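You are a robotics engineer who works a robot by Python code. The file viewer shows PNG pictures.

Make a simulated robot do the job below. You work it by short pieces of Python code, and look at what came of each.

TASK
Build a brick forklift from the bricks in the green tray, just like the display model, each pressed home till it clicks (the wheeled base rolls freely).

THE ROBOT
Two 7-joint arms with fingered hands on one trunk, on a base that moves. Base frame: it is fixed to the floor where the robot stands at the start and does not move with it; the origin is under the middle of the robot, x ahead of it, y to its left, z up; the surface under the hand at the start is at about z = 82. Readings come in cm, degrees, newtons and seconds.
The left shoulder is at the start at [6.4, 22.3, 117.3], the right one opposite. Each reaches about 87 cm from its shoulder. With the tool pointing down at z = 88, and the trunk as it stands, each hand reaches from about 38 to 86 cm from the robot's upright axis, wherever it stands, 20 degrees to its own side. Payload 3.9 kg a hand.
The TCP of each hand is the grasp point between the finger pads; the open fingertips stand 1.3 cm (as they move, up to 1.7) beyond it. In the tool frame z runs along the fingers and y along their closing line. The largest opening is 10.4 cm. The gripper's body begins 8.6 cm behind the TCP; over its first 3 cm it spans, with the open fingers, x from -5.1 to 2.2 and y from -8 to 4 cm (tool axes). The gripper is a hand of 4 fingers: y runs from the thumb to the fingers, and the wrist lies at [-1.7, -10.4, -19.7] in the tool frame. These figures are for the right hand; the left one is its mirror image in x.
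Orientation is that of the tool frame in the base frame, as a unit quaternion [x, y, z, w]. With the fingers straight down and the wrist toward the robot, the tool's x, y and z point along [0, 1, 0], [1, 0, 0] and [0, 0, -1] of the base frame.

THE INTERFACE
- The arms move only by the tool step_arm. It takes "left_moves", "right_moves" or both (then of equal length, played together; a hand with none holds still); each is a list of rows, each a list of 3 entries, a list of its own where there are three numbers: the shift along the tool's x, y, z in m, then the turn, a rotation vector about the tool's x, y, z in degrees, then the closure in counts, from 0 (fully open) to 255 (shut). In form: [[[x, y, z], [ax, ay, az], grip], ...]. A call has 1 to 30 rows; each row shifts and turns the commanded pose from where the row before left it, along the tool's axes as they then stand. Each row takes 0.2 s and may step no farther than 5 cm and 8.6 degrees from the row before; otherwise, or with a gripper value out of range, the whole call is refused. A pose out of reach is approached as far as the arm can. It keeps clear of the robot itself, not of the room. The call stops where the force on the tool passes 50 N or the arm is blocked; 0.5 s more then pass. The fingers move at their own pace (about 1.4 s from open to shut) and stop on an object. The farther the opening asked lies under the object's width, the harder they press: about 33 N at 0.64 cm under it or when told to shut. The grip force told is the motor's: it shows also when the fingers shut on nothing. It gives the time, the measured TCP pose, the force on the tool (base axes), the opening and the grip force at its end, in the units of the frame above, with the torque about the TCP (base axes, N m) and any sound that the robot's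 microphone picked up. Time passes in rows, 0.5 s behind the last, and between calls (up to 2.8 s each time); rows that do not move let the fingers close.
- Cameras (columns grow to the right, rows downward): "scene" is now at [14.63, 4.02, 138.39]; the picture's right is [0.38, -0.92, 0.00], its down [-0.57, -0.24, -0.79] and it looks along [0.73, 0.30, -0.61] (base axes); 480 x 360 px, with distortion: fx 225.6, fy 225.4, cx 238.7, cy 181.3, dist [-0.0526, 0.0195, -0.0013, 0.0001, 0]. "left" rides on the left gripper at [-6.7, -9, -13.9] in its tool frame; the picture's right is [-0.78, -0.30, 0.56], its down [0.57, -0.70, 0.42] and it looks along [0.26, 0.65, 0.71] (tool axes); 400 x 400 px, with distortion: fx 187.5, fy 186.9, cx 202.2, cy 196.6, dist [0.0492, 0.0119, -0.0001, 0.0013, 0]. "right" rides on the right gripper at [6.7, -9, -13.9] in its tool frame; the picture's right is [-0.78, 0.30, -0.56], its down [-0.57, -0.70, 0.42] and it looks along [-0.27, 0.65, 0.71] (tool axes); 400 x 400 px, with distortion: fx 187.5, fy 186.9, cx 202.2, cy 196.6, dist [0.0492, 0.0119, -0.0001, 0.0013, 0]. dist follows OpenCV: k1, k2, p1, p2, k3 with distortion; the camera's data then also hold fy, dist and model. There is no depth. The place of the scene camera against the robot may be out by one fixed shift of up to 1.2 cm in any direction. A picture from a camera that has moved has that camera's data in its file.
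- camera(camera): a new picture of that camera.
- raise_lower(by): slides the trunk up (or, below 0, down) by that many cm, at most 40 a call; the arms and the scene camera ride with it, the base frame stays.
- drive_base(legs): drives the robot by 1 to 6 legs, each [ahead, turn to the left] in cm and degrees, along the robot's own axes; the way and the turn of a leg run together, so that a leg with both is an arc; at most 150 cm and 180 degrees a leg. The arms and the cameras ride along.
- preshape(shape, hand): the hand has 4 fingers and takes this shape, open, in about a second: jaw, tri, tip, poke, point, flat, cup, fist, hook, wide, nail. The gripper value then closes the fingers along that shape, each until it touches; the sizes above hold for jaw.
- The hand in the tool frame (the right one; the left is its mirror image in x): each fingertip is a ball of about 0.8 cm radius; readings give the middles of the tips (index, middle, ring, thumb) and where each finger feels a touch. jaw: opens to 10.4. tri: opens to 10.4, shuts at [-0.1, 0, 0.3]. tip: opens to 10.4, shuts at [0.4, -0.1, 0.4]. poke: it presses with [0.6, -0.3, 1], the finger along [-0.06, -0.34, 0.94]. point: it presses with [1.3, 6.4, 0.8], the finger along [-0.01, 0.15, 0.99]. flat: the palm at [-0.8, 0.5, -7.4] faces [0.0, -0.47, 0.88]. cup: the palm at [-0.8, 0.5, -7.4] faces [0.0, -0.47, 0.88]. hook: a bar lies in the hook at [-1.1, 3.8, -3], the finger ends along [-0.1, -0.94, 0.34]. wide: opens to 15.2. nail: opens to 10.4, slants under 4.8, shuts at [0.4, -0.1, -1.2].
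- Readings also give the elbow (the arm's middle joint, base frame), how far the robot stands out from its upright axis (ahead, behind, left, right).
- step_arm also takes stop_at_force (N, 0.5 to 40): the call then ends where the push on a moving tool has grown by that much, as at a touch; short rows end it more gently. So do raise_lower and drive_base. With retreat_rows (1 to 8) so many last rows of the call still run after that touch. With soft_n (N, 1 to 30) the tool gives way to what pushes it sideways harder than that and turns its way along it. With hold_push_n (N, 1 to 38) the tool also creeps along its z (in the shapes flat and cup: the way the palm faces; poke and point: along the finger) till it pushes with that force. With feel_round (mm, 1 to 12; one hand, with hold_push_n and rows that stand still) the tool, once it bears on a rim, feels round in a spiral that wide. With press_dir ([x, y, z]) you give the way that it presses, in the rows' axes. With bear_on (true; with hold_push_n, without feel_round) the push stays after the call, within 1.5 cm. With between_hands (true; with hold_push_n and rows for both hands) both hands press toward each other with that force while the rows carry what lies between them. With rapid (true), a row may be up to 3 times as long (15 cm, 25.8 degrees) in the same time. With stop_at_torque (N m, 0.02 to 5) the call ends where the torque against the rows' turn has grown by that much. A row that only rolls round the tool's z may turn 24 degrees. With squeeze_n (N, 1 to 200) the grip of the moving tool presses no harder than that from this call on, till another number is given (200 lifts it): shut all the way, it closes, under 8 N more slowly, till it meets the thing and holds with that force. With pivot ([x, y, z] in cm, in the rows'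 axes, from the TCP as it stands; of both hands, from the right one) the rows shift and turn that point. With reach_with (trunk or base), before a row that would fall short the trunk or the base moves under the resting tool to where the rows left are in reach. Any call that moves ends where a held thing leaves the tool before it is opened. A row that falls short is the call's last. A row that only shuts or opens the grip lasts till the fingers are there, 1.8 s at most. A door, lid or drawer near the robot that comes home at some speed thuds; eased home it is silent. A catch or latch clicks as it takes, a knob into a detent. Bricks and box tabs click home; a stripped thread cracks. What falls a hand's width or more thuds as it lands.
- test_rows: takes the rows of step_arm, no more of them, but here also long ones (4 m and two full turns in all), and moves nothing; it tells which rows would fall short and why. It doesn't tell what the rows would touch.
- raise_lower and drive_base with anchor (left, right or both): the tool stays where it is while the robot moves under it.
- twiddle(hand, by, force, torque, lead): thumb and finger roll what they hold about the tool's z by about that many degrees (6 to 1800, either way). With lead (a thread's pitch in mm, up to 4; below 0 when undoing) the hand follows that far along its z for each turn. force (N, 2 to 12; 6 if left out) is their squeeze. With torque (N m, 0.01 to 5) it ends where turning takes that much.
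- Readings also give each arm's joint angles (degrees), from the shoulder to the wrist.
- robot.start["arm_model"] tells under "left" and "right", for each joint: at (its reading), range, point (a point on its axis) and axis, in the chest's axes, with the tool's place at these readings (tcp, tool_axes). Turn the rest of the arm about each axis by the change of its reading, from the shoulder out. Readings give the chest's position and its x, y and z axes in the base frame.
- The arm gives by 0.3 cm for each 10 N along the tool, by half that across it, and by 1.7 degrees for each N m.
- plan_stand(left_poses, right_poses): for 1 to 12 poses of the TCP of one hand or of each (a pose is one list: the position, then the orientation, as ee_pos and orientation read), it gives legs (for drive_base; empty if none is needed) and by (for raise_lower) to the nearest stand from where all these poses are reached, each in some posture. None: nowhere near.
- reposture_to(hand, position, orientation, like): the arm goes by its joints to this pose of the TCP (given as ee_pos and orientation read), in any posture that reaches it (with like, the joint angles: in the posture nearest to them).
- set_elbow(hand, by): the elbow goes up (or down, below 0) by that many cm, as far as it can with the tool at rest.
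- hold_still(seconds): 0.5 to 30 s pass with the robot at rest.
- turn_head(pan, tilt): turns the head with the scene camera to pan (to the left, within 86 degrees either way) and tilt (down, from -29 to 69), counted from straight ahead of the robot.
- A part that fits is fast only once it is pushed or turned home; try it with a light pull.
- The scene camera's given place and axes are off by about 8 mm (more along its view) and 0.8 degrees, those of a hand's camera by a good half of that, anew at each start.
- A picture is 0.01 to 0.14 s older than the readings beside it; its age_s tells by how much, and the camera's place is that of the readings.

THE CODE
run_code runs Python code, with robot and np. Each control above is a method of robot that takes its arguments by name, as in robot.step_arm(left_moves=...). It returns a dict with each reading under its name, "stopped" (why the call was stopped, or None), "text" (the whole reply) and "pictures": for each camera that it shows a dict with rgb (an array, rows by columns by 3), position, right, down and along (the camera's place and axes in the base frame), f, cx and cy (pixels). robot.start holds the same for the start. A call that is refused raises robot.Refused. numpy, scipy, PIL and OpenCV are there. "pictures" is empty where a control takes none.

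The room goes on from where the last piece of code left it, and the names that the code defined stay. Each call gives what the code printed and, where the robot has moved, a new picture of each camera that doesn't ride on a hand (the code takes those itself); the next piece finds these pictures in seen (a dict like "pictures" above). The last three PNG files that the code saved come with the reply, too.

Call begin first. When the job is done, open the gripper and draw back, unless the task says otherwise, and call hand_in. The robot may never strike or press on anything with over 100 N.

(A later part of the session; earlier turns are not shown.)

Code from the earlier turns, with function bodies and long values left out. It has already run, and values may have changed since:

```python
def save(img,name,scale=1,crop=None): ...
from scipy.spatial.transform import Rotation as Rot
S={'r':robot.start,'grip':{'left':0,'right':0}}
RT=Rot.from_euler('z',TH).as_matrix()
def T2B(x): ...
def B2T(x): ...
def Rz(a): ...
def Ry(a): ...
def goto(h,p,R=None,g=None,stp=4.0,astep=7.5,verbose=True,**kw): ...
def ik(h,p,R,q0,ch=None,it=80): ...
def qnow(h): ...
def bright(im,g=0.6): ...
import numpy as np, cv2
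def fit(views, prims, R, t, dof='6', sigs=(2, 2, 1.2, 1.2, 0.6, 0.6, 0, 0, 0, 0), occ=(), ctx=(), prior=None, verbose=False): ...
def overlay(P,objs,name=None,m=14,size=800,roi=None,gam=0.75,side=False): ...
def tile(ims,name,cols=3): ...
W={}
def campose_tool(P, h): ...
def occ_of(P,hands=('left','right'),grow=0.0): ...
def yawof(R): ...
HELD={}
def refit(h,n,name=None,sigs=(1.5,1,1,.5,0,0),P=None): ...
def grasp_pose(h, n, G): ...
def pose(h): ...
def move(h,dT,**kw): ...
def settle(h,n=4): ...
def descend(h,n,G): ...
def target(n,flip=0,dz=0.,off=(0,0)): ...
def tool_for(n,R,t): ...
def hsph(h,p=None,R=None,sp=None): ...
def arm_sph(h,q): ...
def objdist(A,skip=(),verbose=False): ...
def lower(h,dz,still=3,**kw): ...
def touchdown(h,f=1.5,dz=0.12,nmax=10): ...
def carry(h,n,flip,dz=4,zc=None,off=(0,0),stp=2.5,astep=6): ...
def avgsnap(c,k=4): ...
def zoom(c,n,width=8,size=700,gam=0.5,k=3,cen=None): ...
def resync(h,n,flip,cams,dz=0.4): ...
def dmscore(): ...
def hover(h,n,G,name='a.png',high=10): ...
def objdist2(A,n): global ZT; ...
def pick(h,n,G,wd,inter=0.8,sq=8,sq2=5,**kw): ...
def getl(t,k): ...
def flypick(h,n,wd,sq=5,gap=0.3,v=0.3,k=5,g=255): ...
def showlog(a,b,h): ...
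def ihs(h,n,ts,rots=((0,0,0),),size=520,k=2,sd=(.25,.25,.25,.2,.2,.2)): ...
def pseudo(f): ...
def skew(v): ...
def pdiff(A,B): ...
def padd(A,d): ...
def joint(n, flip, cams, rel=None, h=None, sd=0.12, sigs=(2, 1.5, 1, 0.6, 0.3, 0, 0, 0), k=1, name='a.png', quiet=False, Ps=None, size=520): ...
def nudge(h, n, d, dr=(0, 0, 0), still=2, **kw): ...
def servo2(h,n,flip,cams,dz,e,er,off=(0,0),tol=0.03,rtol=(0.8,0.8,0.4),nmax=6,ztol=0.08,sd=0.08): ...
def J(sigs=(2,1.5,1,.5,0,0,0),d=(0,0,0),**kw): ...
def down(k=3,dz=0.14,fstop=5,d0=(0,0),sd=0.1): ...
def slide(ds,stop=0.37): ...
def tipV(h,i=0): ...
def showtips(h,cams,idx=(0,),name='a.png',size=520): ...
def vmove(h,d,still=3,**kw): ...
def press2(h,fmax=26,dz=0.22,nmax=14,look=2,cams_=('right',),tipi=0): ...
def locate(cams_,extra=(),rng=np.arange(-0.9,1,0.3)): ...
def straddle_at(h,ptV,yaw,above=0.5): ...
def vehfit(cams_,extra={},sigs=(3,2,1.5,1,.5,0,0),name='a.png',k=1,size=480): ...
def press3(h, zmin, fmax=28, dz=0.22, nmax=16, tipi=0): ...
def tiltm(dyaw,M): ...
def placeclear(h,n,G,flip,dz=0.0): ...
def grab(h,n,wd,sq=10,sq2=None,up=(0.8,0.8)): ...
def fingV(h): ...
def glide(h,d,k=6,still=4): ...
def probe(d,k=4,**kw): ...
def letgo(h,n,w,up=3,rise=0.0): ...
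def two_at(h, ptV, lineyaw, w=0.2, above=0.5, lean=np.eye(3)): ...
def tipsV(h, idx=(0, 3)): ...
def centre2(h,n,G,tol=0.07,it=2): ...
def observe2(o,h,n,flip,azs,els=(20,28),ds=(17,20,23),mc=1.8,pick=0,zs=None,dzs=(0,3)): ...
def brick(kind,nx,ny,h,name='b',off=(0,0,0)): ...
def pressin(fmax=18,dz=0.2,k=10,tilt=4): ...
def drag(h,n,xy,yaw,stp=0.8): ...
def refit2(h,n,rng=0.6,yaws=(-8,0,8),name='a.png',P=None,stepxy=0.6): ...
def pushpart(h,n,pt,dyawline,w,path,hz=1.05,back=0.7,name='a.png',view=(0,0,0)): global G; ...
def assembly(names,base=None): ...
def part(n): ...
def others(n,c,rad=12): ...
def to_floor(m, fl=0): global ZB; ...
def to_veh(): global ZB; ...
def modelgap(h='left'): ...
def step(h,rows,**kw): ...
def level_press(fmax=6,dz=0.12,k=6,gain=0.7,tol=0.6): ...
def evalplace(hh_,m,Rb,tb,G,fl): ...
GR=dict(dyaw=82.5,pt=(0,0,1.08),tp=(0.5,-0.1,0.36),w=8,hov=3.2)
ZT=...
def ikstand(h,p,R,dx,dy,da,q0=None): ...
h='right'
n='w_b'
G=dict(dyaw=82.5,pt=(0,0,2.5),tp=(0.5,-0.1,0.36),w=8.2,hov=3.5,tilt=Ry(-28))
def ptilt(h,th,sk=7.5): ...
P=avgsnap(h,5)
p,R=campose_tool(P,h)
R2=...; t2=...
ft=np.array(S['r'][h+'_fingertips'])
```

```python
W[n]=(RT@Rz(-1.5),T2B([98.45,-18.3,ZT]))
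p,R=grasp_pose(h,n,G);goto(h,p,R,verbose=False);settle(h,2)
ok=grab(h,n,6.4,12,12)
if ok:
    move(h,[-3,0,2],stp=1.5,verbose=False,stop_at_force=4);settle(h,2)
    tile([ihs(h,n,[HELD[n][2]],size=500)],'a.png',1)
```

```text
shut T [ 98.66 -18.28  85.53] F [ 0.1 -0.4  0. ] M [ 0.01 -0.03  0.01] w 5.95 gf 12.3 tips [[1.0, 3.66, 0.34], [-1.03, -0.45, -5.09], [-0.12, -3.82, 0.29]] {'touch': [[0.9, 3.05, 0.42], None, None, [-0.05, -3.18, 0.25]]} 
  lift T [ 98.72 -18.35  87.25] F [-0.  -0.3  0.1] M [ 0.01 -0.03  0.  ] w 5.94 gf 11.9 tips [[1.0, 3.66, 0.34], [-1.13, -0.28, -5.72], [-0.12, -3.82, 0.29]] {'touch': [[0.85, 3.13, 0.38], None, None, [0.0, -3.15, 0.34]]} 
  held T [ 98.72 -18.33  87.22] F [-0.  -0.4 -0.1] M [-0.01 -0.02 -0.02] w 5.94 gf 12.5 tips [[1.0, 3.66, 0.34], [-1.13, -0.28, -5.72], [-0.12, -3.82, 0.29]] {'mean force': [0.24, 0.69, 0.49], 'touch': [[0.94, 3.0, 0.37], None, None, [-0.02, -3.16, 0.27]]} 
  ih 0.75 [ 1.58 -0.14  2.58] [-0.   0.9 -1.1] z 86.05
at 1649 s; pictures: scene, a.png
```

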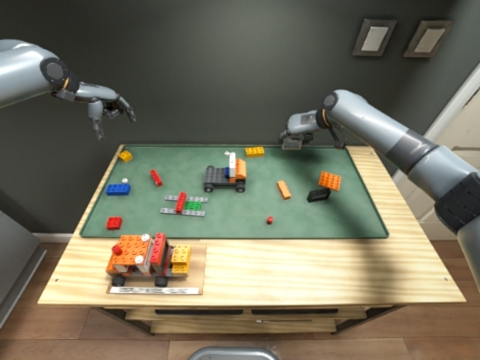

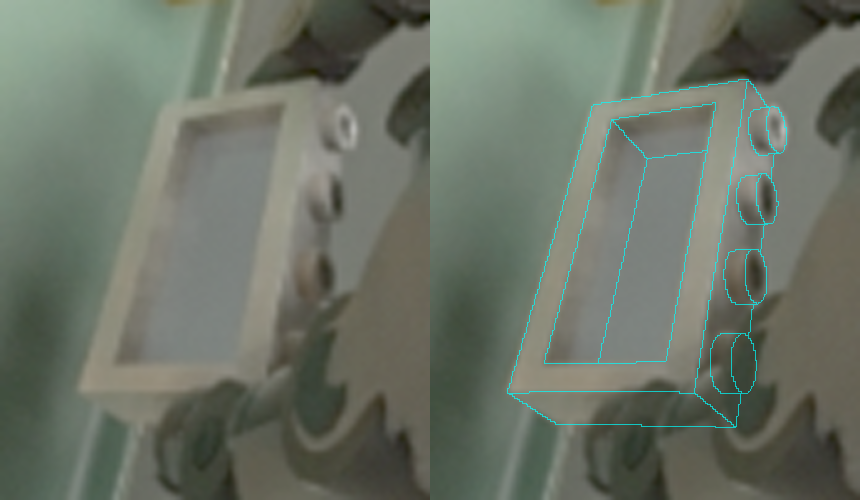

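```python
def floorpose(h,n,xy,yaw,dz=0):
    return tool_for(n,RT@Rz(yaw),T2B([*xy,ZT+dz]))
def putdown(h,n,xy,yaw,w,zc=4,up=4,f=0.8):
    p,R=floorpose(h,n,xy,yaw);q,e_,mm=ik(h,p,R,qnow(h));A=hsph(h,p,R);d=objdist2(A,n)
    print('put',B2T(p),q.round(),round(e_,2),round(mm),d,'floor %.2f'%(A[:,2]-A[:,3]-ZT).min(),objdist(arm_sph(h,q)));assert e_<0.3 and d[0]>0.8
    p0=pose(h)[0];z=max(p0[2],p[2]+zc)
    if z>p0[2]+0.3: goto(h,[p0[0],p0[1],z],stp=1.5,verbose=False)
    goto(h,[p[0],p[1],z],R,stp=2.5,astep=6,verbose=False);goto(h,p+[0,0,1.5],R,stp=1.2,stop_at_force=3,verbose=False);settle(h,2)
    im=ihs(h,n,[HELD[n][2]],size=400);p,R=floorpose(h,n,xy,yaw,0.4);goto(h,p,R,stp=0.8,stop_at_force=3,verbose=False);settle(h,2)
    touchdown(h,f=f);letgo(h,n,w,up=up);W[n]=(RT@Rz(yaw),T2B([*xy,ZT]));return refit(h,n,'a.png',sigs=(2.5,2,1.5,1,.5,0,0))
for xy,yw in (((91,-21),-45),((91,-22),-60),((92,-22),-50)):
    p,R=floorpose(h,n,xy,yw);q,e_,mm=ik(h,p,R,qnow(h));print(xy,yw,round(e_,2),round(mm),objdist2(hsph(h,p,R),n),objdist(arm_sph(h,q)))
P=putdown(h,n,(91,-21.5),-55,8.2)
```

```text
(91, -21) -45 0.0 54 (4.18, 'roof') (np.float64(10.762627451442583), 'kwin')
(91, -22) -60 0.0 56 (3.81, 'roof') (np.float64(10.86483204959299), 'kwin')
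(92, -22) -50 0.0 57 (3.81, 'roof') (np.float64(10.863700086207512), 'kwin')
put [ 91.03 -21.71  85.52] [ 42.  46. -52.  89.  20. -55.  23.] 0.0 55 (4.06, 'roof') floor 1.65 (np.float64(10.80599870407611), 'kwin')
  ih 0.61 [ 1.61 -0.11  2.63] [ 0.3  1.  -0.4] z 83.82
  touch at z 85.42 F 2.3
 T [ 91.06 -21.64  85.48] F [ 0.1 -0.  -1. ] M [-0.01  0.03 -0.01] w 5.85 gf 12.1 tips [[1.0, 3.66, 0.34], [-1.13, -0.28, -5.72], [0.0, -3.74, 0.28]] {'mean force': [-0.27, -0.24, 0.33], 'touch': [[0.91, 3.08, 0.36], None, None, [0.09, -3.2, 0.32]]} 
  opened T [ 91.06 -21.66  85.5 ] F [-1.   0.8  0.5] M [ 0.02 -0.03  0.01] w 8.28 gf 0.0 tips [[1.11, 4.82, 0.4], [-1.11, -0.4, -4.63], [0.03, -4.98, 0.31]] {'mean force': [-0.07, -0.06, 0.08]} 
refit w_b [ 90.84 -21.25  82.5 ] yaw -54.9 moved [-0.16  0.25  0.  ] 0.1 [0.67]
at 1670 s; pictures: scene, a.png
```

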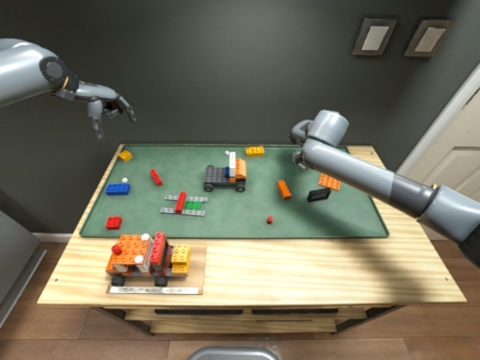

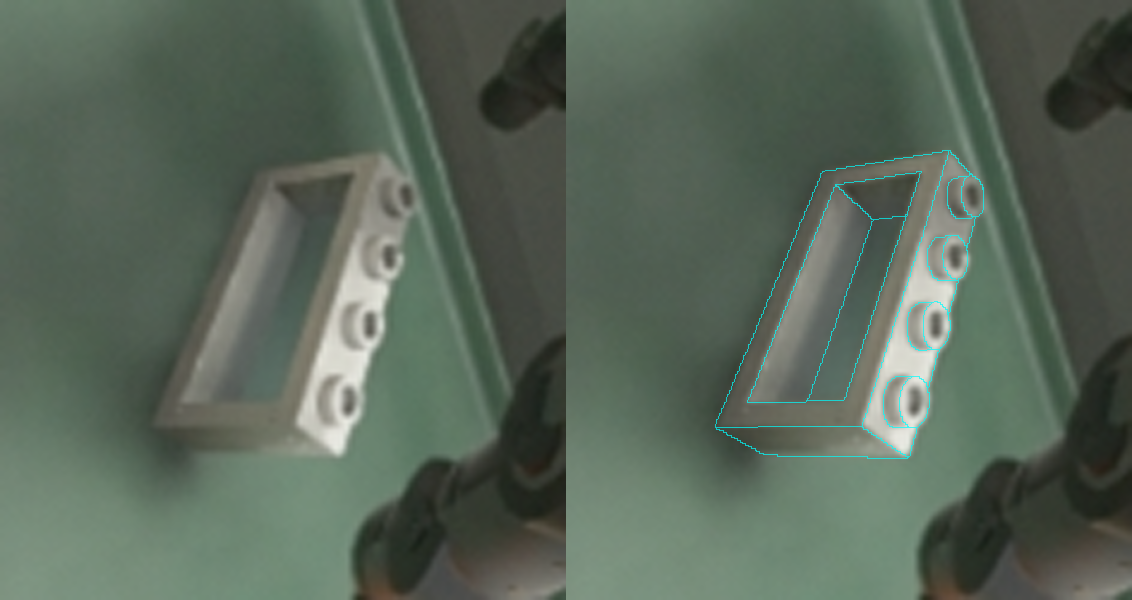

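```python
n='y24'
G=dict(dyaw=82.5,pt=(0,0,1.15),tp=(0.5,-0.1,0.36),w=8.2,hov=3.2,tilt=ptilt(h,-24))
P=hover(h,n,G,high=8,name='b.png')
P=descend(h,n,G)
centre2(h,n,G,it=1)
tile([zoom(h,n,width=14,size=600,cen=W[n][1]+[0,0,1])],'a.png',1)
```

```text
hover [96.02 -5.45 84.19] yaw 91 [ 64.  19. -40.  42.  85. -56. -85.] 0.0 40 other arm 30.0 forearm (np.float64(7.648529015211977), 'wall')
refit y24 [95.79 -5.7  82.5 ] yaw 7.5 moved [ 0.08 -0.17  0.  ] -0.5 [0.62]
  clearance at grasp (np.float64(0.19252319335664936), 'floor') excl. floor (3.29, 'l_r') x range low 94.4 97.1 y -11.7 -0.1
 T [96.17 -5.53 84.18] F [ 0.5  0.2 -0.3] M [-0.04  0.   -0.03] w 8.28 gf 0.1 tips [[1.1, 4.67, 0.49], [-1.11, -0.4, -4.63], [0.03, -4.98, 0.31]] {'mean force': [0.2, 0.0, 0.32]} 
in tool [ 0.51 -0.2   0.29] want (0.5, -0.1, 0.36) dyaw -0.0 [0.55]
  off [-0.1   0.05  0.21] z 82.29 dyaw -0.7 [0.57]
  off [0.07 0.03 0.13] z 82.20 dyaw -0.5 [0.6]
at 1682 s; pictures: scene, b.png, a.png
```

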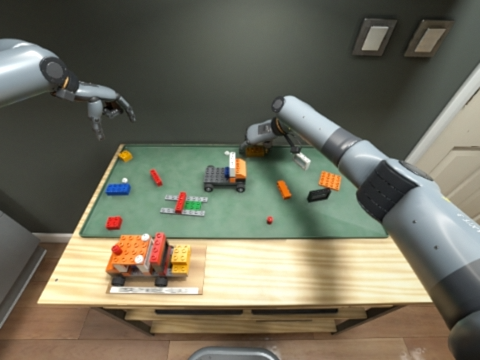

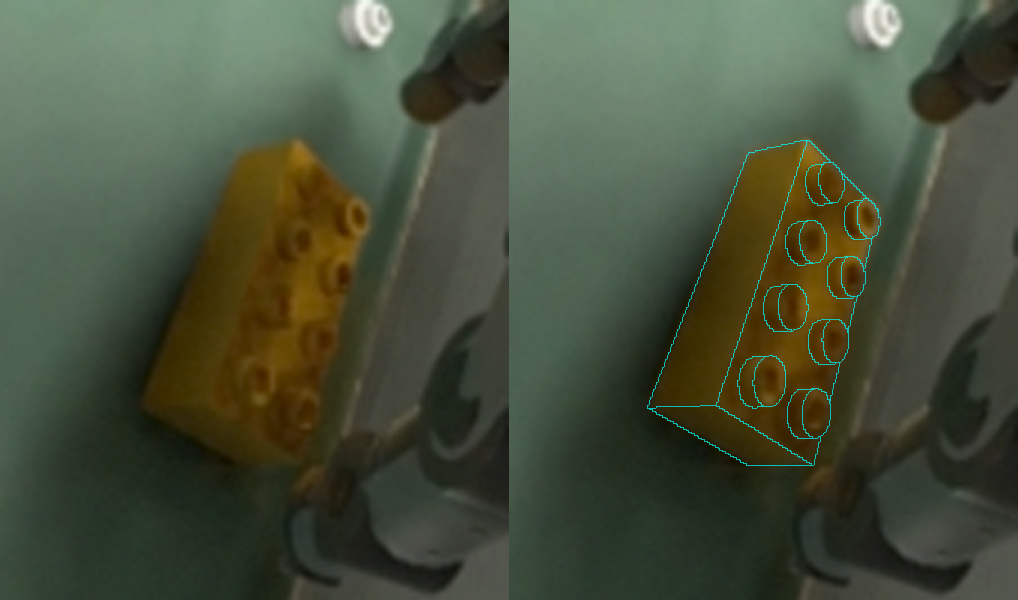

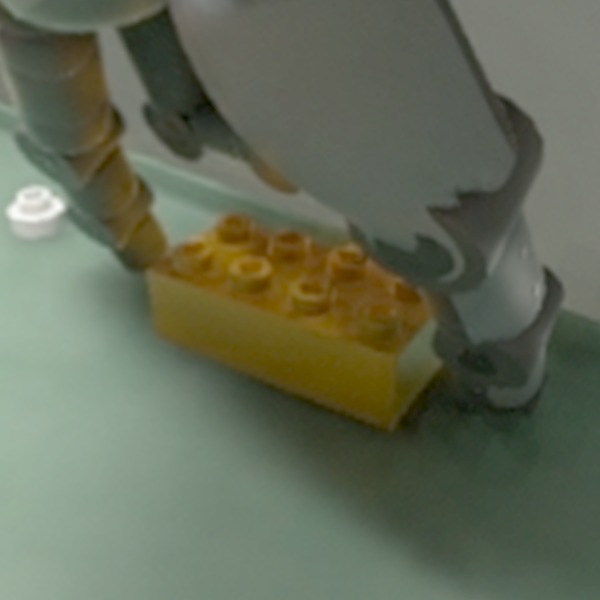

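```python
touchdown(h,f=0.9,nmax=5);lower(h,-0.17)
ok=grab(h,n,6.4,12,10)
if ok:
    move(h,[-1.5,-1.5,2],stp=1.5,verbose=False,stop_at_force=4);settle(h,2)
    tile([ihs(h,n,[HELD[n][2]],size=500)],'b.png',1)
    for xy,yw in (((90,-11),-45),((90,-11),-30),((91,-10),-40),((89,-12),-20)):
        p,R=floorpose(h,n,xy,yw);q,e_,mm=ik(h,p,R,qnow(h));print(xy,yw,round(e_,2),round(mm),objdist2(hsph(h,p,R),n),objdist(arm_sph(h,q)))
        Wn=W[n];W[n]=(RT@Rz(yw),T2B([*xy,ZT]));p,R=grasp_pose(h,n,GR);q,e_,mm=ik(h,p,R,qnow(h));print('   upright',round(e_,2),round(mm),objdist2(hsph(h,p,R),n));W[n]=Wn
```

```text
touch at z 83.91 F 0.9
  shut T [96.16 -5.47 84.01] F [-1.   0.1  0. ] M [-0.04 -0.01  0.  ] w 5.92 gf 12.1 tips [[1.07, 3.52, 0.4], [-1.11, -0.26, -5.23], [-0.04, -3.86, 0.33]] {'touch': [[0.91, 2.94, 0.48], None, None, [0.02, -3.23, 0.3]]} 
  lift T [96.23 -5.55 85.51] F [ 0.3 -0.  -0.6] M [-0.02  0.01  0.03] w 5.89 gf 12.0 tips [[1.07, 3.52, 0.4], [-1.1, -0.18, -5.66], [-0.04, -3.86, 0.33]] {'touch': [[0.88, 2.94, 0.41], None, None, [-0.09, -3.27, 0.31]]} 
  held T [96.23 -5.5  85.49] F [-0.5 -0.1 -0.7] M [ 0.02 -0.02 -0.01] w 5.92 gf 9.6 tips [[1.01, 3.66, 0.4], [-1.1, -0.18, -5.66], [-0.03, -3.69, 0.3]] {'mean force': [0.03, -0.06, -0.08], 'touch': [[0.9, 3.05, 0.42], None, None, [0.09, -3.17, 0.32]]} 
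  ih 0.67 [ 0.97 -0.02  1.35] [-0.4  0.6 -0.8] z 86.01
(90, -11) -45 0.0 57 (2.88, 'veh') (np.float64(8.919173682450163), 'veh')
   upright 0.0 64 (4.13, 'o14b')
(90, -11) -30 0.0 56 (3.22, 'veh') (np.float64(10.470255207343325), 'kwin')
   upright 0.0 60 (5.07, 'w_b')
(91, -10) -40 0.0 60 (2.85, 'veh') (np.float64(9.007500484230654), 'veh')
   upright 0.0 60 (5.26, 'o14b')
(89, -12) -20 0.0 54 (4.12, 'o14b') (np.float64(10.202392868327289), 'kwin')
   upright 0.0 56 (4.13, 'w_b')
at 1692 s; pictures: scene, b.png
```

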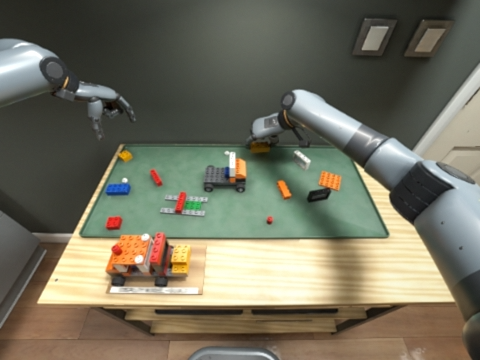

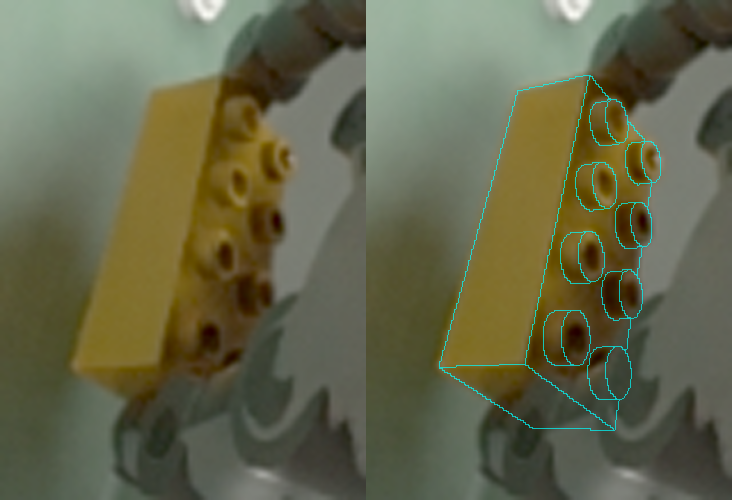

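```python
P=putdown(h,n,(90,-11),-35,8.2,up=3.5)
G=dict(GR)
P=hover(h,n,G,high=4,name='b.png')
P=descend(h,n,G)
touchdown(h,f=0.9,nmax=5);lower(h,-0.17)
centre2(h,n,G,it=2)
ok=grab(h,n,6.4,12,12)
if ok: tile([ihs(h,n,[HELD[n][2]],size=500)],'a.png',1)
```

```text
put [ 90.19 -11.27  84.13] [ 48.  42. -59.  88.  32. -46.  10.] 0.0 56 (3.21, 'veh') floor 0.19 (np.float64(10.510117965625351), 'kwin')
  ih 0.62 [ 1.   -0.07  1.33] [-0.   0.9 -0.9] z 83.76
  touch at z 83.81 F 2.8
 T [ 90.12 -11.12  83.82] F [-0.1  0.6  0.4] M [-0.02  0.02  0.02] w 5.13 gf 10.1 tips [[1.02, 3.13, 0.36], [-1.1, -0.18, -5.66], [-0.13, -3.61, 0.31]] {'mean force': [0.38, 0.0, 0.82], 'touch': [[0.93, 3.0, 0.34], None, None, [-0.22, -3.32, 0.36]]} 
  opened T [ 90.14 -11.13  83.79] F [-0.6  0.1  0. ] M [-0.03 -0.01  0.03] w 8.34 gf 0.1 tips [[1.09, 4.79, 0.35], [-1.09, -0.26, -4.6], [-0.07, -5.0, 0.32]] {'mean force': [-0.22, 0.03, -0.2]} 
refit y24 [ 89.78 -11.08  82.5 ] yaw -33.9 moved [-0.22 -0.08  0.  ] 1.1 [0.66]
hover [ 90.23 -11.33  83.94] yaw 49 [ 55.  39. -52.  73.  73. -52. -14.] 0.0 62 other arm 36.6 forearm (np.float64(11.7844928376091), 'w_b')
refit y24 [ 90.03 -11.11  82.5 ] yaw -34.0 moved [ 0.24 -0.03  0.  ] -0.1 [0.62]
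  clearance at grasp (np.float64(0.04000000000000625), 'floor') excl. floor (4.72, 'o14b') x range low 86.3 93.9 y -16.1 -6.0
 T [ 90.52 -11.32  83.95] F [ 0.   0.  -0.2] M [-0.    0.04  0.  ] w 8.13 gf 0.0 tips [[1.1, 4.55, 0.55], [-1.15, -0.27, -4.48], [-0.05, -4.77, 0.31]] {'mean force': [-0.4, 0.0, 0.08]} 
in tool [ 0.57 -0.15  0.33] want (0.5, -0.1, 0.36) dyaw 0.0 [0.58]
  touch at z 83.61 F 1.9
  off [-0.02  0.   -0.25] z 82.39 dyaw -0.0 [0.55]
  shut T [ 90.47 -11.37  83.61] F [-0.2  0.4  0.8] M [ 0.04 -0.    0.  ] w 5.73 gf 12.6 tips [[1.0, 3.24, 0.42], [-1.1, -0.33, -5.21], [-0.12, -3.81, 0.28]] {'touch': [[0.93, 2.99, 0.56], None, None, [-0.03, -3.31, 0.21]]} 
  lift T [ 90.41 -11.32  85.41] F [ 0.2  0.5 -1.1] M [-0.02  0.02 -0.01] w 5.7 gf 11.9 tips [[1.0, 3.24, 0.42], [-1.2, -0.2, -5.72], [-0.12, -3.81, 0.28]] {'touch': [[0.96, 2.99, 0.36], None, None, [-0.05, -3.3, 0.29]]} 
  held T [ 90.42 -11.34  85.37] F [0.4 1.3 0. ] M [-0.01  0.01  0.03] w 5.7 gf 12.0 tips [[1.0, 3.24, 0.42], [-1.2, -0.2, -5.72], [-0.12, -3.81, 0.28]] {'mean force': [-0.01, -0.06, 0.03], 'touch': [[0.93, 2.99, 0.42], None, None, [-0.04, -3.33, 0.27]]} 
  ih 0.62 [ 0.4  -0.09  1.24] [-0.7 -0.5 -1.4] z 83.97
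at 1729 s; pictures: scene, b.png, a.png
```

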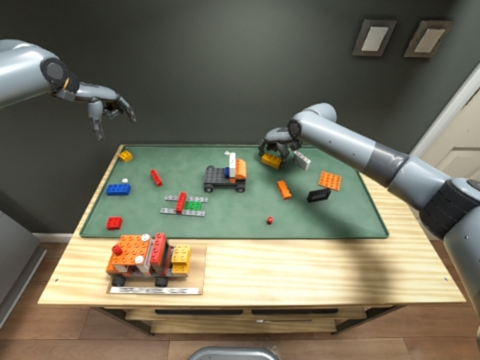

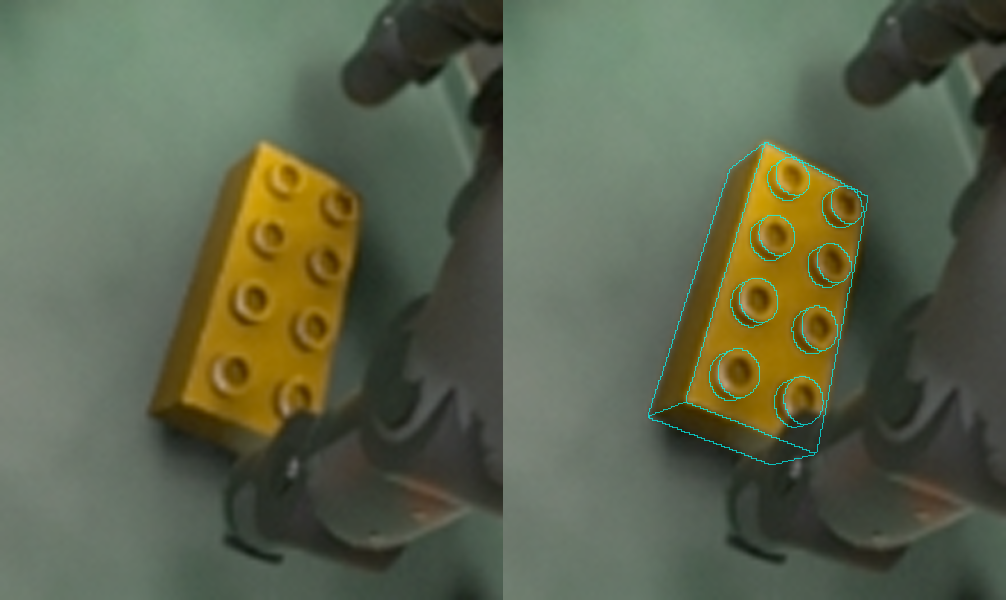

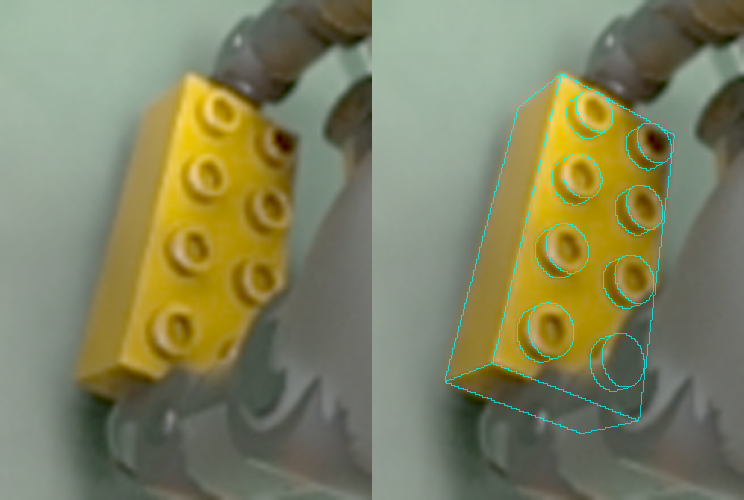

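```python
flip=180
p,R=tool_for(n,*target(n,flip,0));q,e_,mm=ik(h,p,R,qnow(h));print(B2T(p),q.round(),e_,mm,objdist(arm_sph(h,q)))
move(h,[0,0,11],verbose=False,stp=3)
carry(h,n,flip,dz=9,zc=97);print('gap',modelgap(h),B2T(S['r']['right_elbow']))
carry(h,n,flip,dz=3,zc=88);print('gap',modelgap(h),B2T(S['r']['right_elbow']))
out=vehfit(['right'],sigs=(4,3,2,1.5,1,.5,0,0),name='b.png')
```

```text
[72.25 20.06 84.37] [ 67.  -1. -79.  76.  28. -91. 103.] 2.0671548210542915e-14 22.12359752132772 (np.float64(3.197438211458696), 'model')
carry to [72.25 20.06 93.37] yaw -12 [ 90.   8. -85.  86.  54. -90. 111.] 0.0 25
  to other arm 4.6
 T [72.14 19.96 93.29] F [0.7 0.5 0.5] M [-0.03  0.    0.01] w 5.72 gf 11.7 tips [[1.03, 3.36, 0.4], [-1.2, -0.2, -5.72], [0.1, -3.74, 0.34]] {'mean force': [0.0, 0.05, -0.2], 'touch': [[0.97, 3.0, 0.35], None, None, [-0.02, -3.29, 0.35]]} 
gap 8.486452029724763 [ 56.74 -14.54 112.82]
carry to [72.25 20.06 87.37] yaw -12 [ 81.   4. -86.  81.  44. -89. 110.] 0.0 26
  to other arm 6.4
 T [72.22 20.08 87.45] F [ 0.3 -0.2  0.1] M [0.03 0.02 0.02] w 5.72 gf 11.5 tips [[1.03, 3.36, 0.4], [-1.2, -0.2, -5.72], [0.1, -3.74, 0.34]] {'mean force': [-0.25, 0.21, -0.2], 'touch': [[0.92, 2.96, 0.33], None, None, [0.06, -3.29, 0.25]]} 
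gap 5.86613135075377 [ 55.94 -14.16 110.44]
  veh right [72.5 11.2 82.5] yaw 91.2 [0.5]
at 1741 s; pictures: scene, b.png
```

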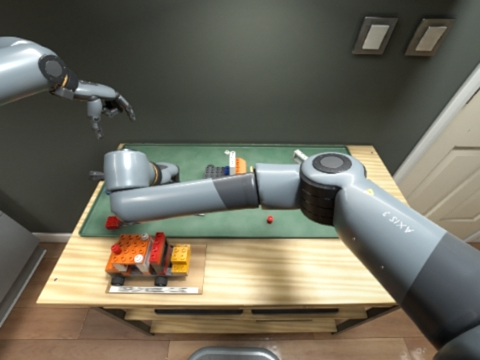

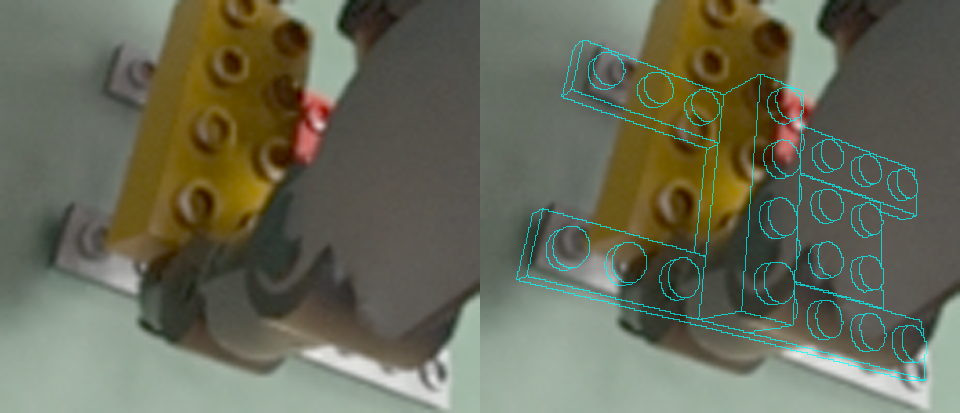

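```python
W['base']=(RT@Rz(87.2),T2B([71.76,10.9,ZT]))
O=observe2('left',h,n,flip,azs=(45,60,75,90,110,125),els=(20,28,36),ds=(17,20,23),zs=0.3)
cams=['left','right']
out=vehfit(['left'],sigs=(4,3,2,1.5,1,.5,0,0),name='b.png')
e,er=joint(n,flip,cams,h=h,sd=0.3)
```

```text
[79.6 26.2 86.9] (125, 28, 17, 0.6, 0) hand 2.1 obj 3.2 [  3.  51.  -5. 103. 107. -38. -64.] 41
[77.2 29.3 85.1] (125, 20, 20, 0.4, -0.2) hand 4.4 obj 2.7 [ -1.  56.  -5. 104. 109. -39. -71.] 40
[77.7 29.6 86.1] (125, 28, 20, 0.6, 0) hand 3.1 obj 3.3 [ -1.  55.  -3. 103. 109. -36. -51.] 41
obs [79.54 26.14 86.9 ] elbow [ 33.32  48.69 106.44]
  veh left [71.71 10.74 82.5 ] yaw 86.9 [0.59]
  err [0.04 0.23 3.13] rot [ 0.4  0.1 -0.9] sd [0.02 0.02 0.02] | veh [0.01 0.06] ih [0.34 0.   1.41] chg [-0.06  0.1   0.17] sc [[0.61, 0.7], [0.64, 0.64]]
at 1750 s; pictures: scene, b.png, a.png
```

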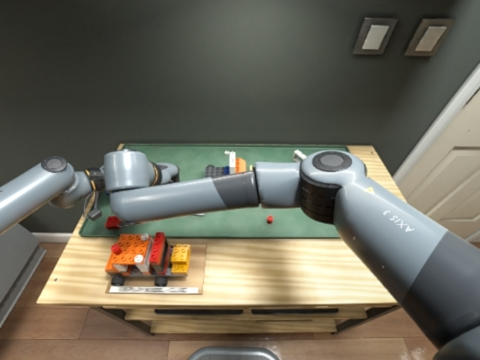

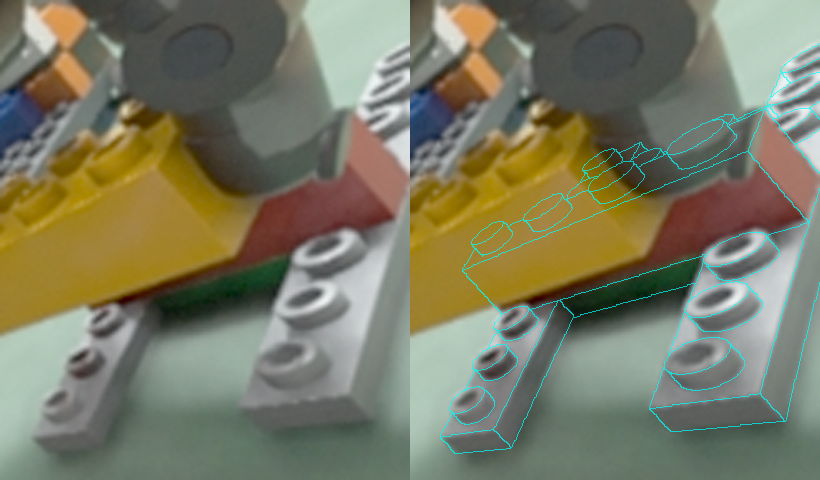

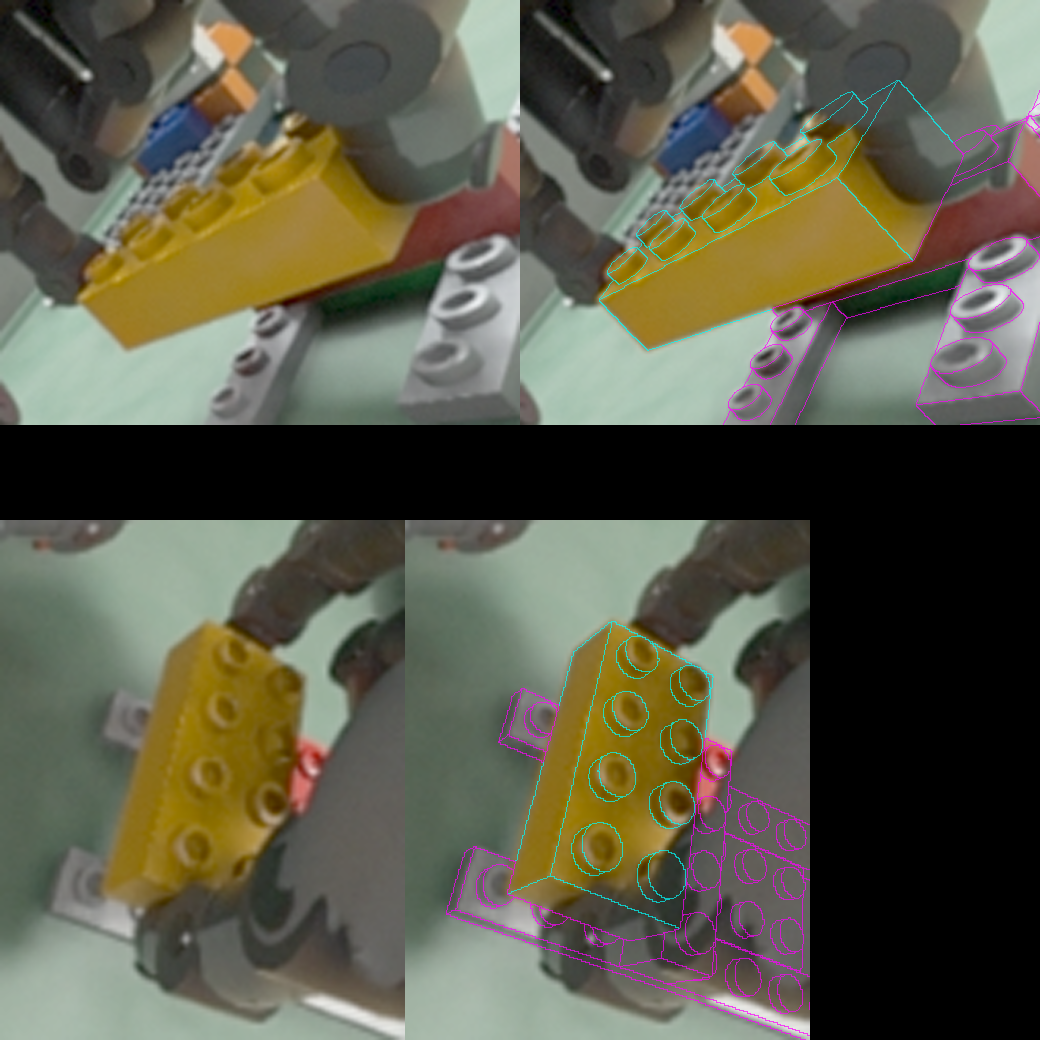

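```python
e,er=servo2(h,n,flip,cams,1.2,e,er,tol=0.05,nmax=3,sd=0.12)
e,er=servo2(h,n,flip,cams,0.55,e,er,tol=0.025,nmax=5,ztol=0.06,rtol=(0.7,0.7,0.35))
```

```text
err [0.06 0.07 1.32] rot [ 0.9 -0.1  1.1] sd [0.03 0.02 0.02] | veh [-0.06 -0.03] ih [ 0.35 -0.06  1.34] chg [ 0.01 -0.07 -0.07] sc [[0.62, 0.7], [0.63, 0.66]]
  err [0.02 0.07 1.23] rot [0.6 0.3 0.4] sd [0.03 0.02 0.02] | veh [-0.03 -0.05] ih [ 0.37 -0.1   1.29] chg [ 0.02 -0.04 -0.05] sc [[0.65, 0.7], [0.65, 0.66]]
  err [0.11 0.07 1.24] rot [ 0.3  0.1 -0.5] sd [0.03 0.02 0.02] | veh [-0.01  0.02] ih [ 0.41 -0.13  1.27] chg [ 0.04 -0.03 -0.02] sc [[0.64, 0.7], [0.61, 0.65]]
  err [-0.03  0.05  0.52] rot [ 0.6 -0.1 -0.4] sd [0.02 0.02 0.02] | veh [0.05 0.06] ih [ 0.42 -0.17  1.23] chg [ 0.01 -0.04 -0.04] sc [[0.66, 0.71], [0.63, 0.65]]
  err [-0.02 -0.01  0.48] rot [ 0.2 -0.1 -0.6] sd [0.02 0.02 0.02] | veh [-0.01 -0.05] ih [ 0.42 -0.19  1.21] chg [ 0.   -0.02 -0.02] sc [[0.66, 0.72], [0.64, 0.65]]
  err [ 0.01 -0.02  0.55] rot [ 0.3 -0.1 -0.3] sd [0.02 0.02 0.02] | veh [ 0.01 -0.01] ih [ 0.43 -0.21  1.2 ] chg [ 0.01 -0.02 -0.02] sc [[0.66, 0.71], [0.63, 0.65]]
at 1756 s; pictures: scene, a.png
```

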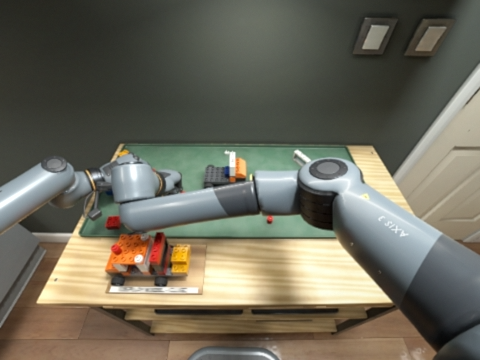

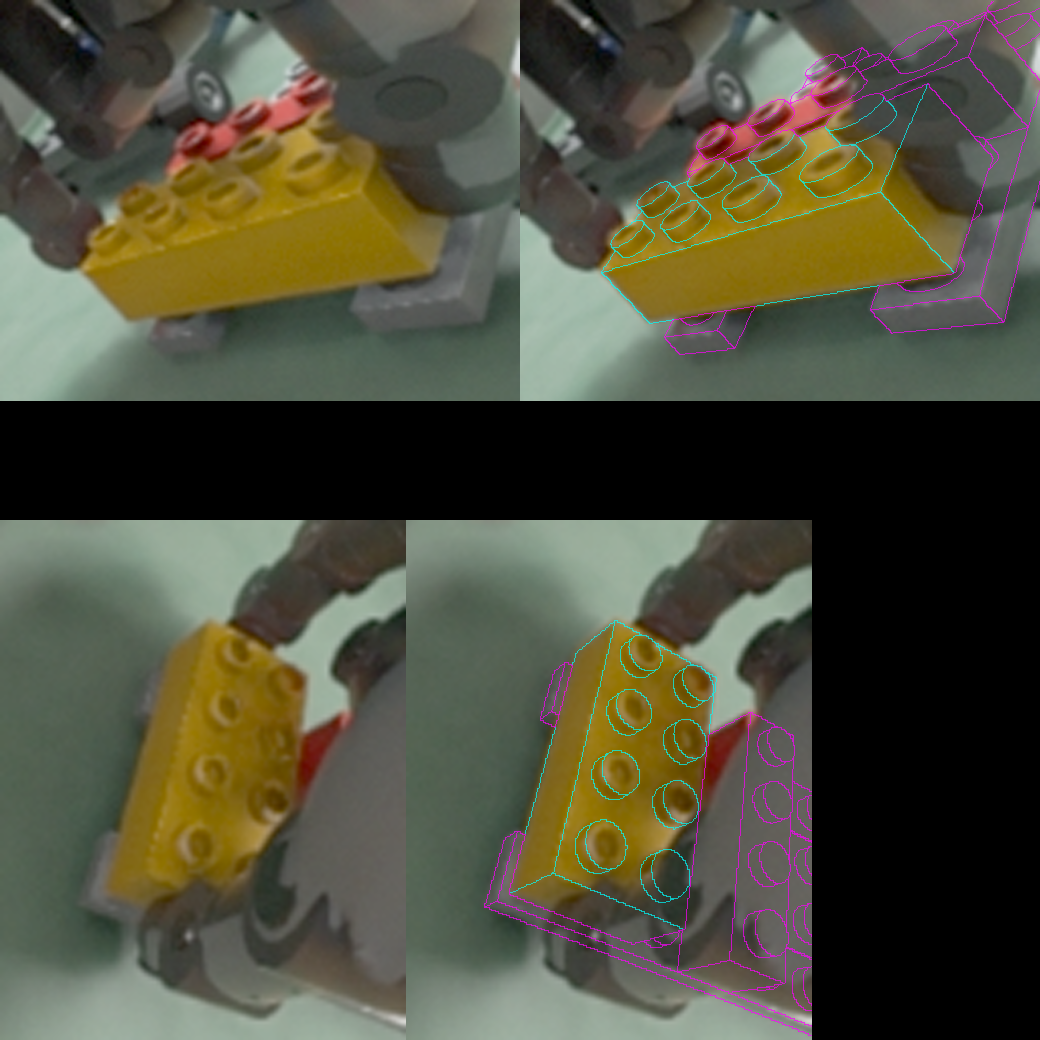

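```python
e,er=down(3,0.12,3)
tile([zoom('left',n,width=10,size=700,cen=target(n)[1]+[0,0,0.5])],'b.png',1)
```

```text
F [-0.1 -0.2  0.6] w 5.55 touch z [0.4, 0.34]   err [ 0.03 -0.01  0.46] rot [ 0.5  0.8 -0.3] sd [0.02 0.02 0.02] | veh [-0.02  0.01] ih [ 0.43 -0.23  1.17] chg [-0.01 -0.01 -0.03] sc [[0.67, 0.72], [0.64, 0.64]]
 F [-0.3  0.7  1.4] w 5.55 touch z [0.41, 0.37]   err [0.05 0.08 0.39] rot [ 0.4  0.9 -0.2] sd [0.02 0.02 0.02] | veh [ 0.01 -0.03] ih [ 0.42 -0.23  1.16] chg [-0.   -0.01 -0.  ] sc [[0.65, 0.71], [0.67, 0.65]]
 F [-0.5  0.2  2.1] w 5.55 touch z [0.38, 0.24]   err [0.06 0.08 0.38] rot [ 0.5  0.9 -0.2] sd [0.02 0.02 0.02] | veh [-0.02 -0.01] ih [ 0.42 -0.22  1.15] chg [-0.    0.02 -0.01] sc [[0.66, 0.72], [0.69, 0.65]]
at 1759 s; pictures: scene, a.png, b.png
```

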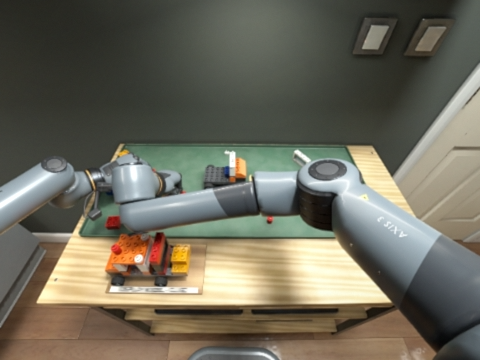

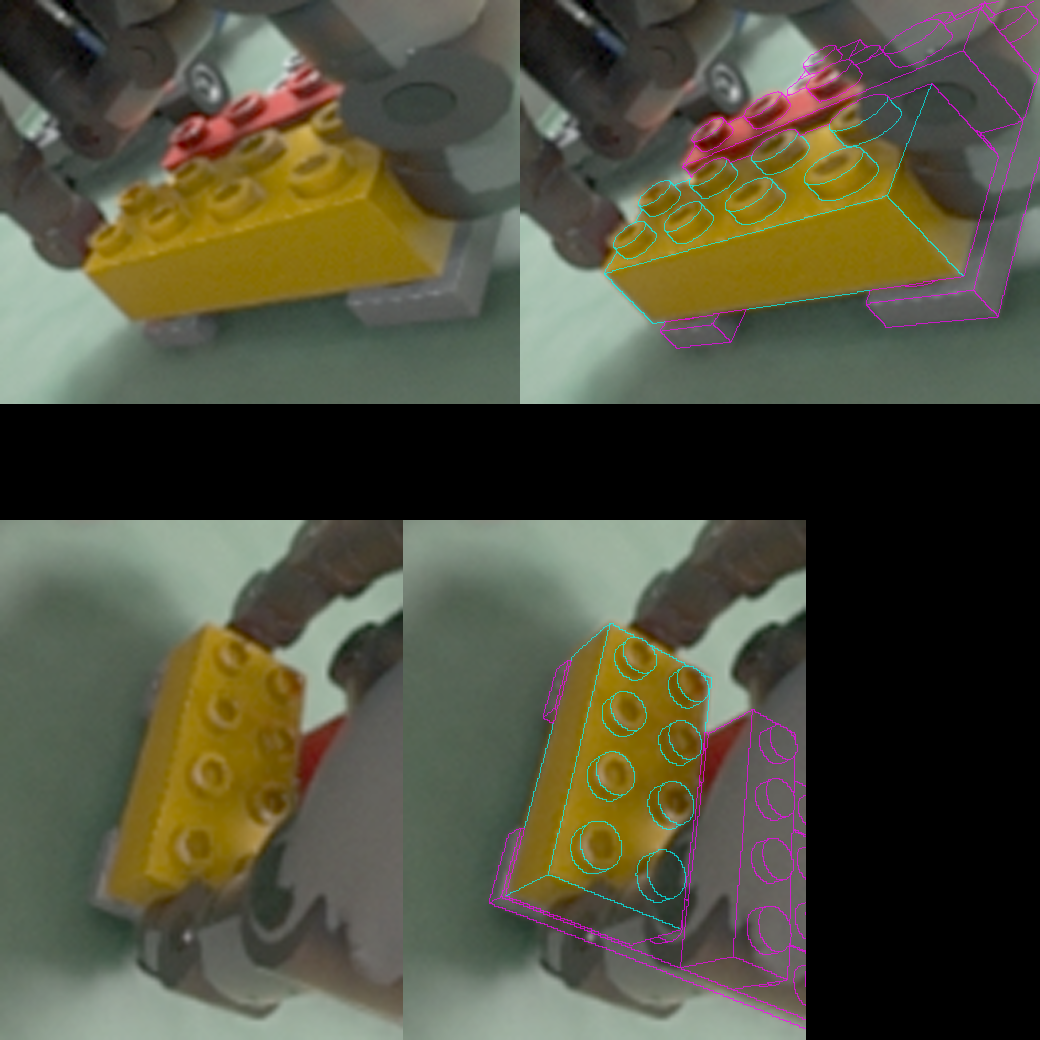

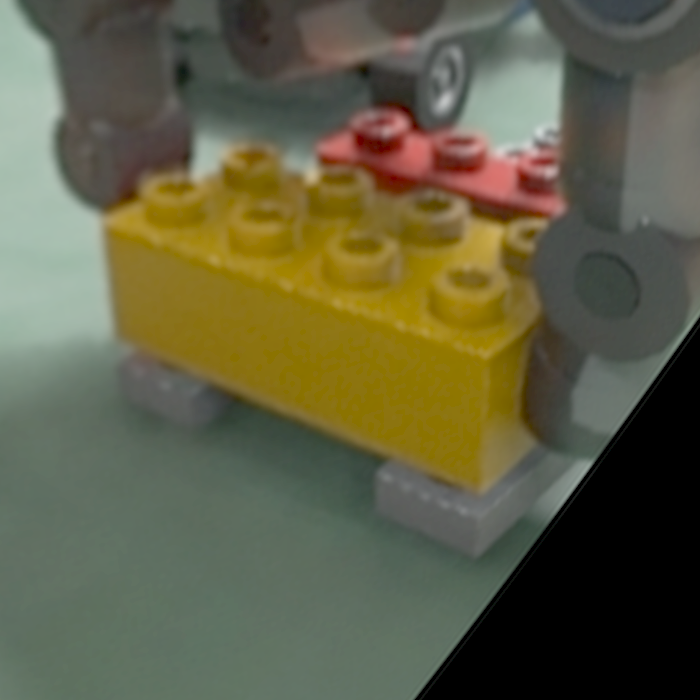

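```python
e,er=probe([0,0,0.1],k=2,sd=0.1)
e,er=probe([-e[0],-e[1]-0.02,0],k=4,sd=0.1)
e,er=probe([-e[0]*0.7,-e[1]*0.7,-0.15],k=4,sd=0.1)
```

```text
[0, 0, 0.1] F [-0.3  0.   1.1] w 5.55   err [0.06 0.08 0.37] rot [ 0.5  1.  -0.2] sd [0.02 0.02 0.02] | veh [-0.   -0.02] ih [ 0.42 -0.22  1.17] chg [ 0.   -0.    0.01] sc [[0.65, 0.72], [0.69, 0.64]]
[np.float64(-0.05639936207176177), np.float64(-0.09986478143201859), 0] F [0.7 0.6 0.5] w 5.55   err [0.04 0.07 0.36] rot [ 0.3  1.1 -0.2] sd [0.02 0.02 0.02] | veh [-0.04 -0.02] ih [ 0.44 -0.22  1.18] chg [0.01 0.   0.01] sc [[0.66, 0.72], [0.69, 0.63]]
[np.float64(-0.03143307269123099), np.float64(-0.049685796608812734), -0.15] F [0.1 1.3 4.2] w 5.55   err [0.04 0.06 0.33] rot [ 0.5  0.5 -0.1] sd [0.02 0.02 0.02] | veh [ 0.02 -0.  ] ih [ 0.43 -0.22  1.17] chg [-0.   -0.01 -0.01] sc [[0.65, 0.71], [0.69, 0.65]]
at 1765 s; pictures: scene, a.png
```

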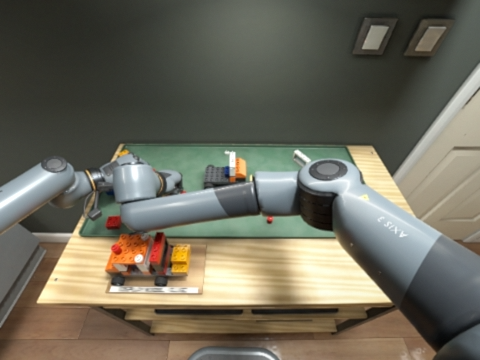

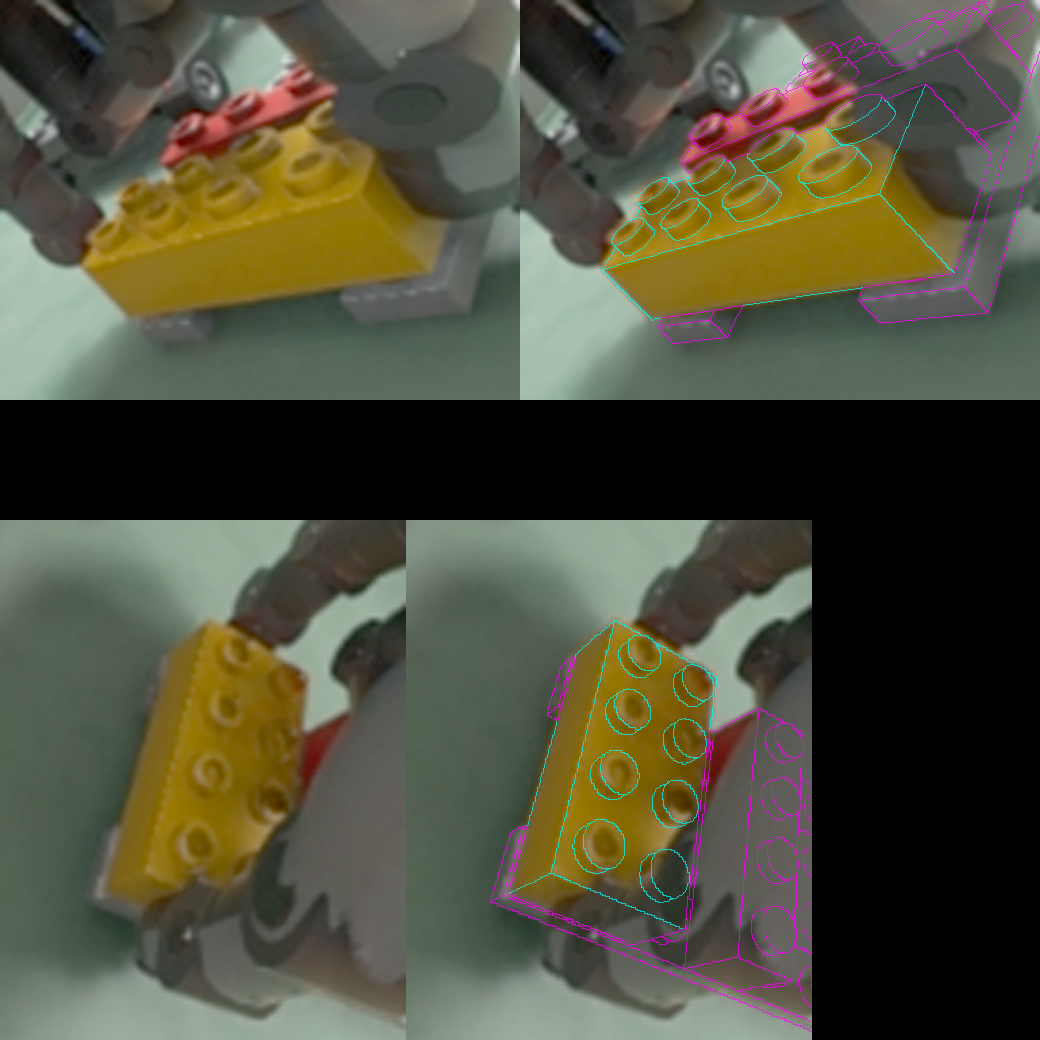

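```python
r=glide(h,[0.02,0.08,0],k=2,still=3)
e,er=level_press(fmax=14,dz=0.17,k=8,tol=1.0)
```

```text
F [-0.  -1.3  5.6] dr [-0. -0.  0.] w 5.53   err [0.04 0.07 0.31] rot [ 0.3  0.7 -0. ] sd [0.02 0.02 0.02] | veh [-0.01 -0.  ] ih [ 0.43 -0.19  1.14] chg [-0.    0.04 -0.03] sc [[0.64, 0.71], [0.69, 0.64]]
 F [-0.7  0.2  7.7] dr [-0. -0.  0.] w 5.53   err [0.05 0.08 0.31] rot [ 0.4  1.3 -0.1] sd [0.03 0.02 0.02] | veh [ 0.09 -0.12] ih [ 0.41 -0.21  1.1 ] chg [-0.02 -0.02 -0.04] sc [[0.6, 0.7], [0.71, 0.65]]
 F [-0.2  1.6  9. ] dr [-0.  -0.9  0. ] w 5.54   err [0.06 0.08 0.19] rot [-0.2  1.3  0.1] sd [0.03 0.02 0.02] | veh [-0.03 -0.01] ih [ 0.42 -0.21  1.09] chg [ 0.01 -0.   -0.02] sc [[0.6, 0.72], [0.7, 0.65]]
 F [0.7 1.2 8.8] dr [ 0.  -0.9 -0. ] w 5.54   err [0.04 0.06 0.05] rot [-0.2  0.6  0.2] sd [0.03 0.02 0.02] | veh [ 0.   -0.02] ih [ 0.41 -0.2   1.11] chg [-0.01  0.01  0.02] sc [[0.59, 0.71], [0.76, 0.66]]
  EXTRA {'heard': 'click'}
 F [0.8 0.8 9.8] dr [ 0. -0. -0.] w 5.54 click  err [0.04 0.05 0.02] rot [0.2 0.5 0.1] sd [0.03 0.02 0.02] | veh [-0.01  0.  ] ih [ 0.4  -0.18  1.08] chg [-0.    0.02 -0.03] sc [[0.58, 0.7], [0.76, 0.66]]
at 1771 s; pictures: scene, a.png
```

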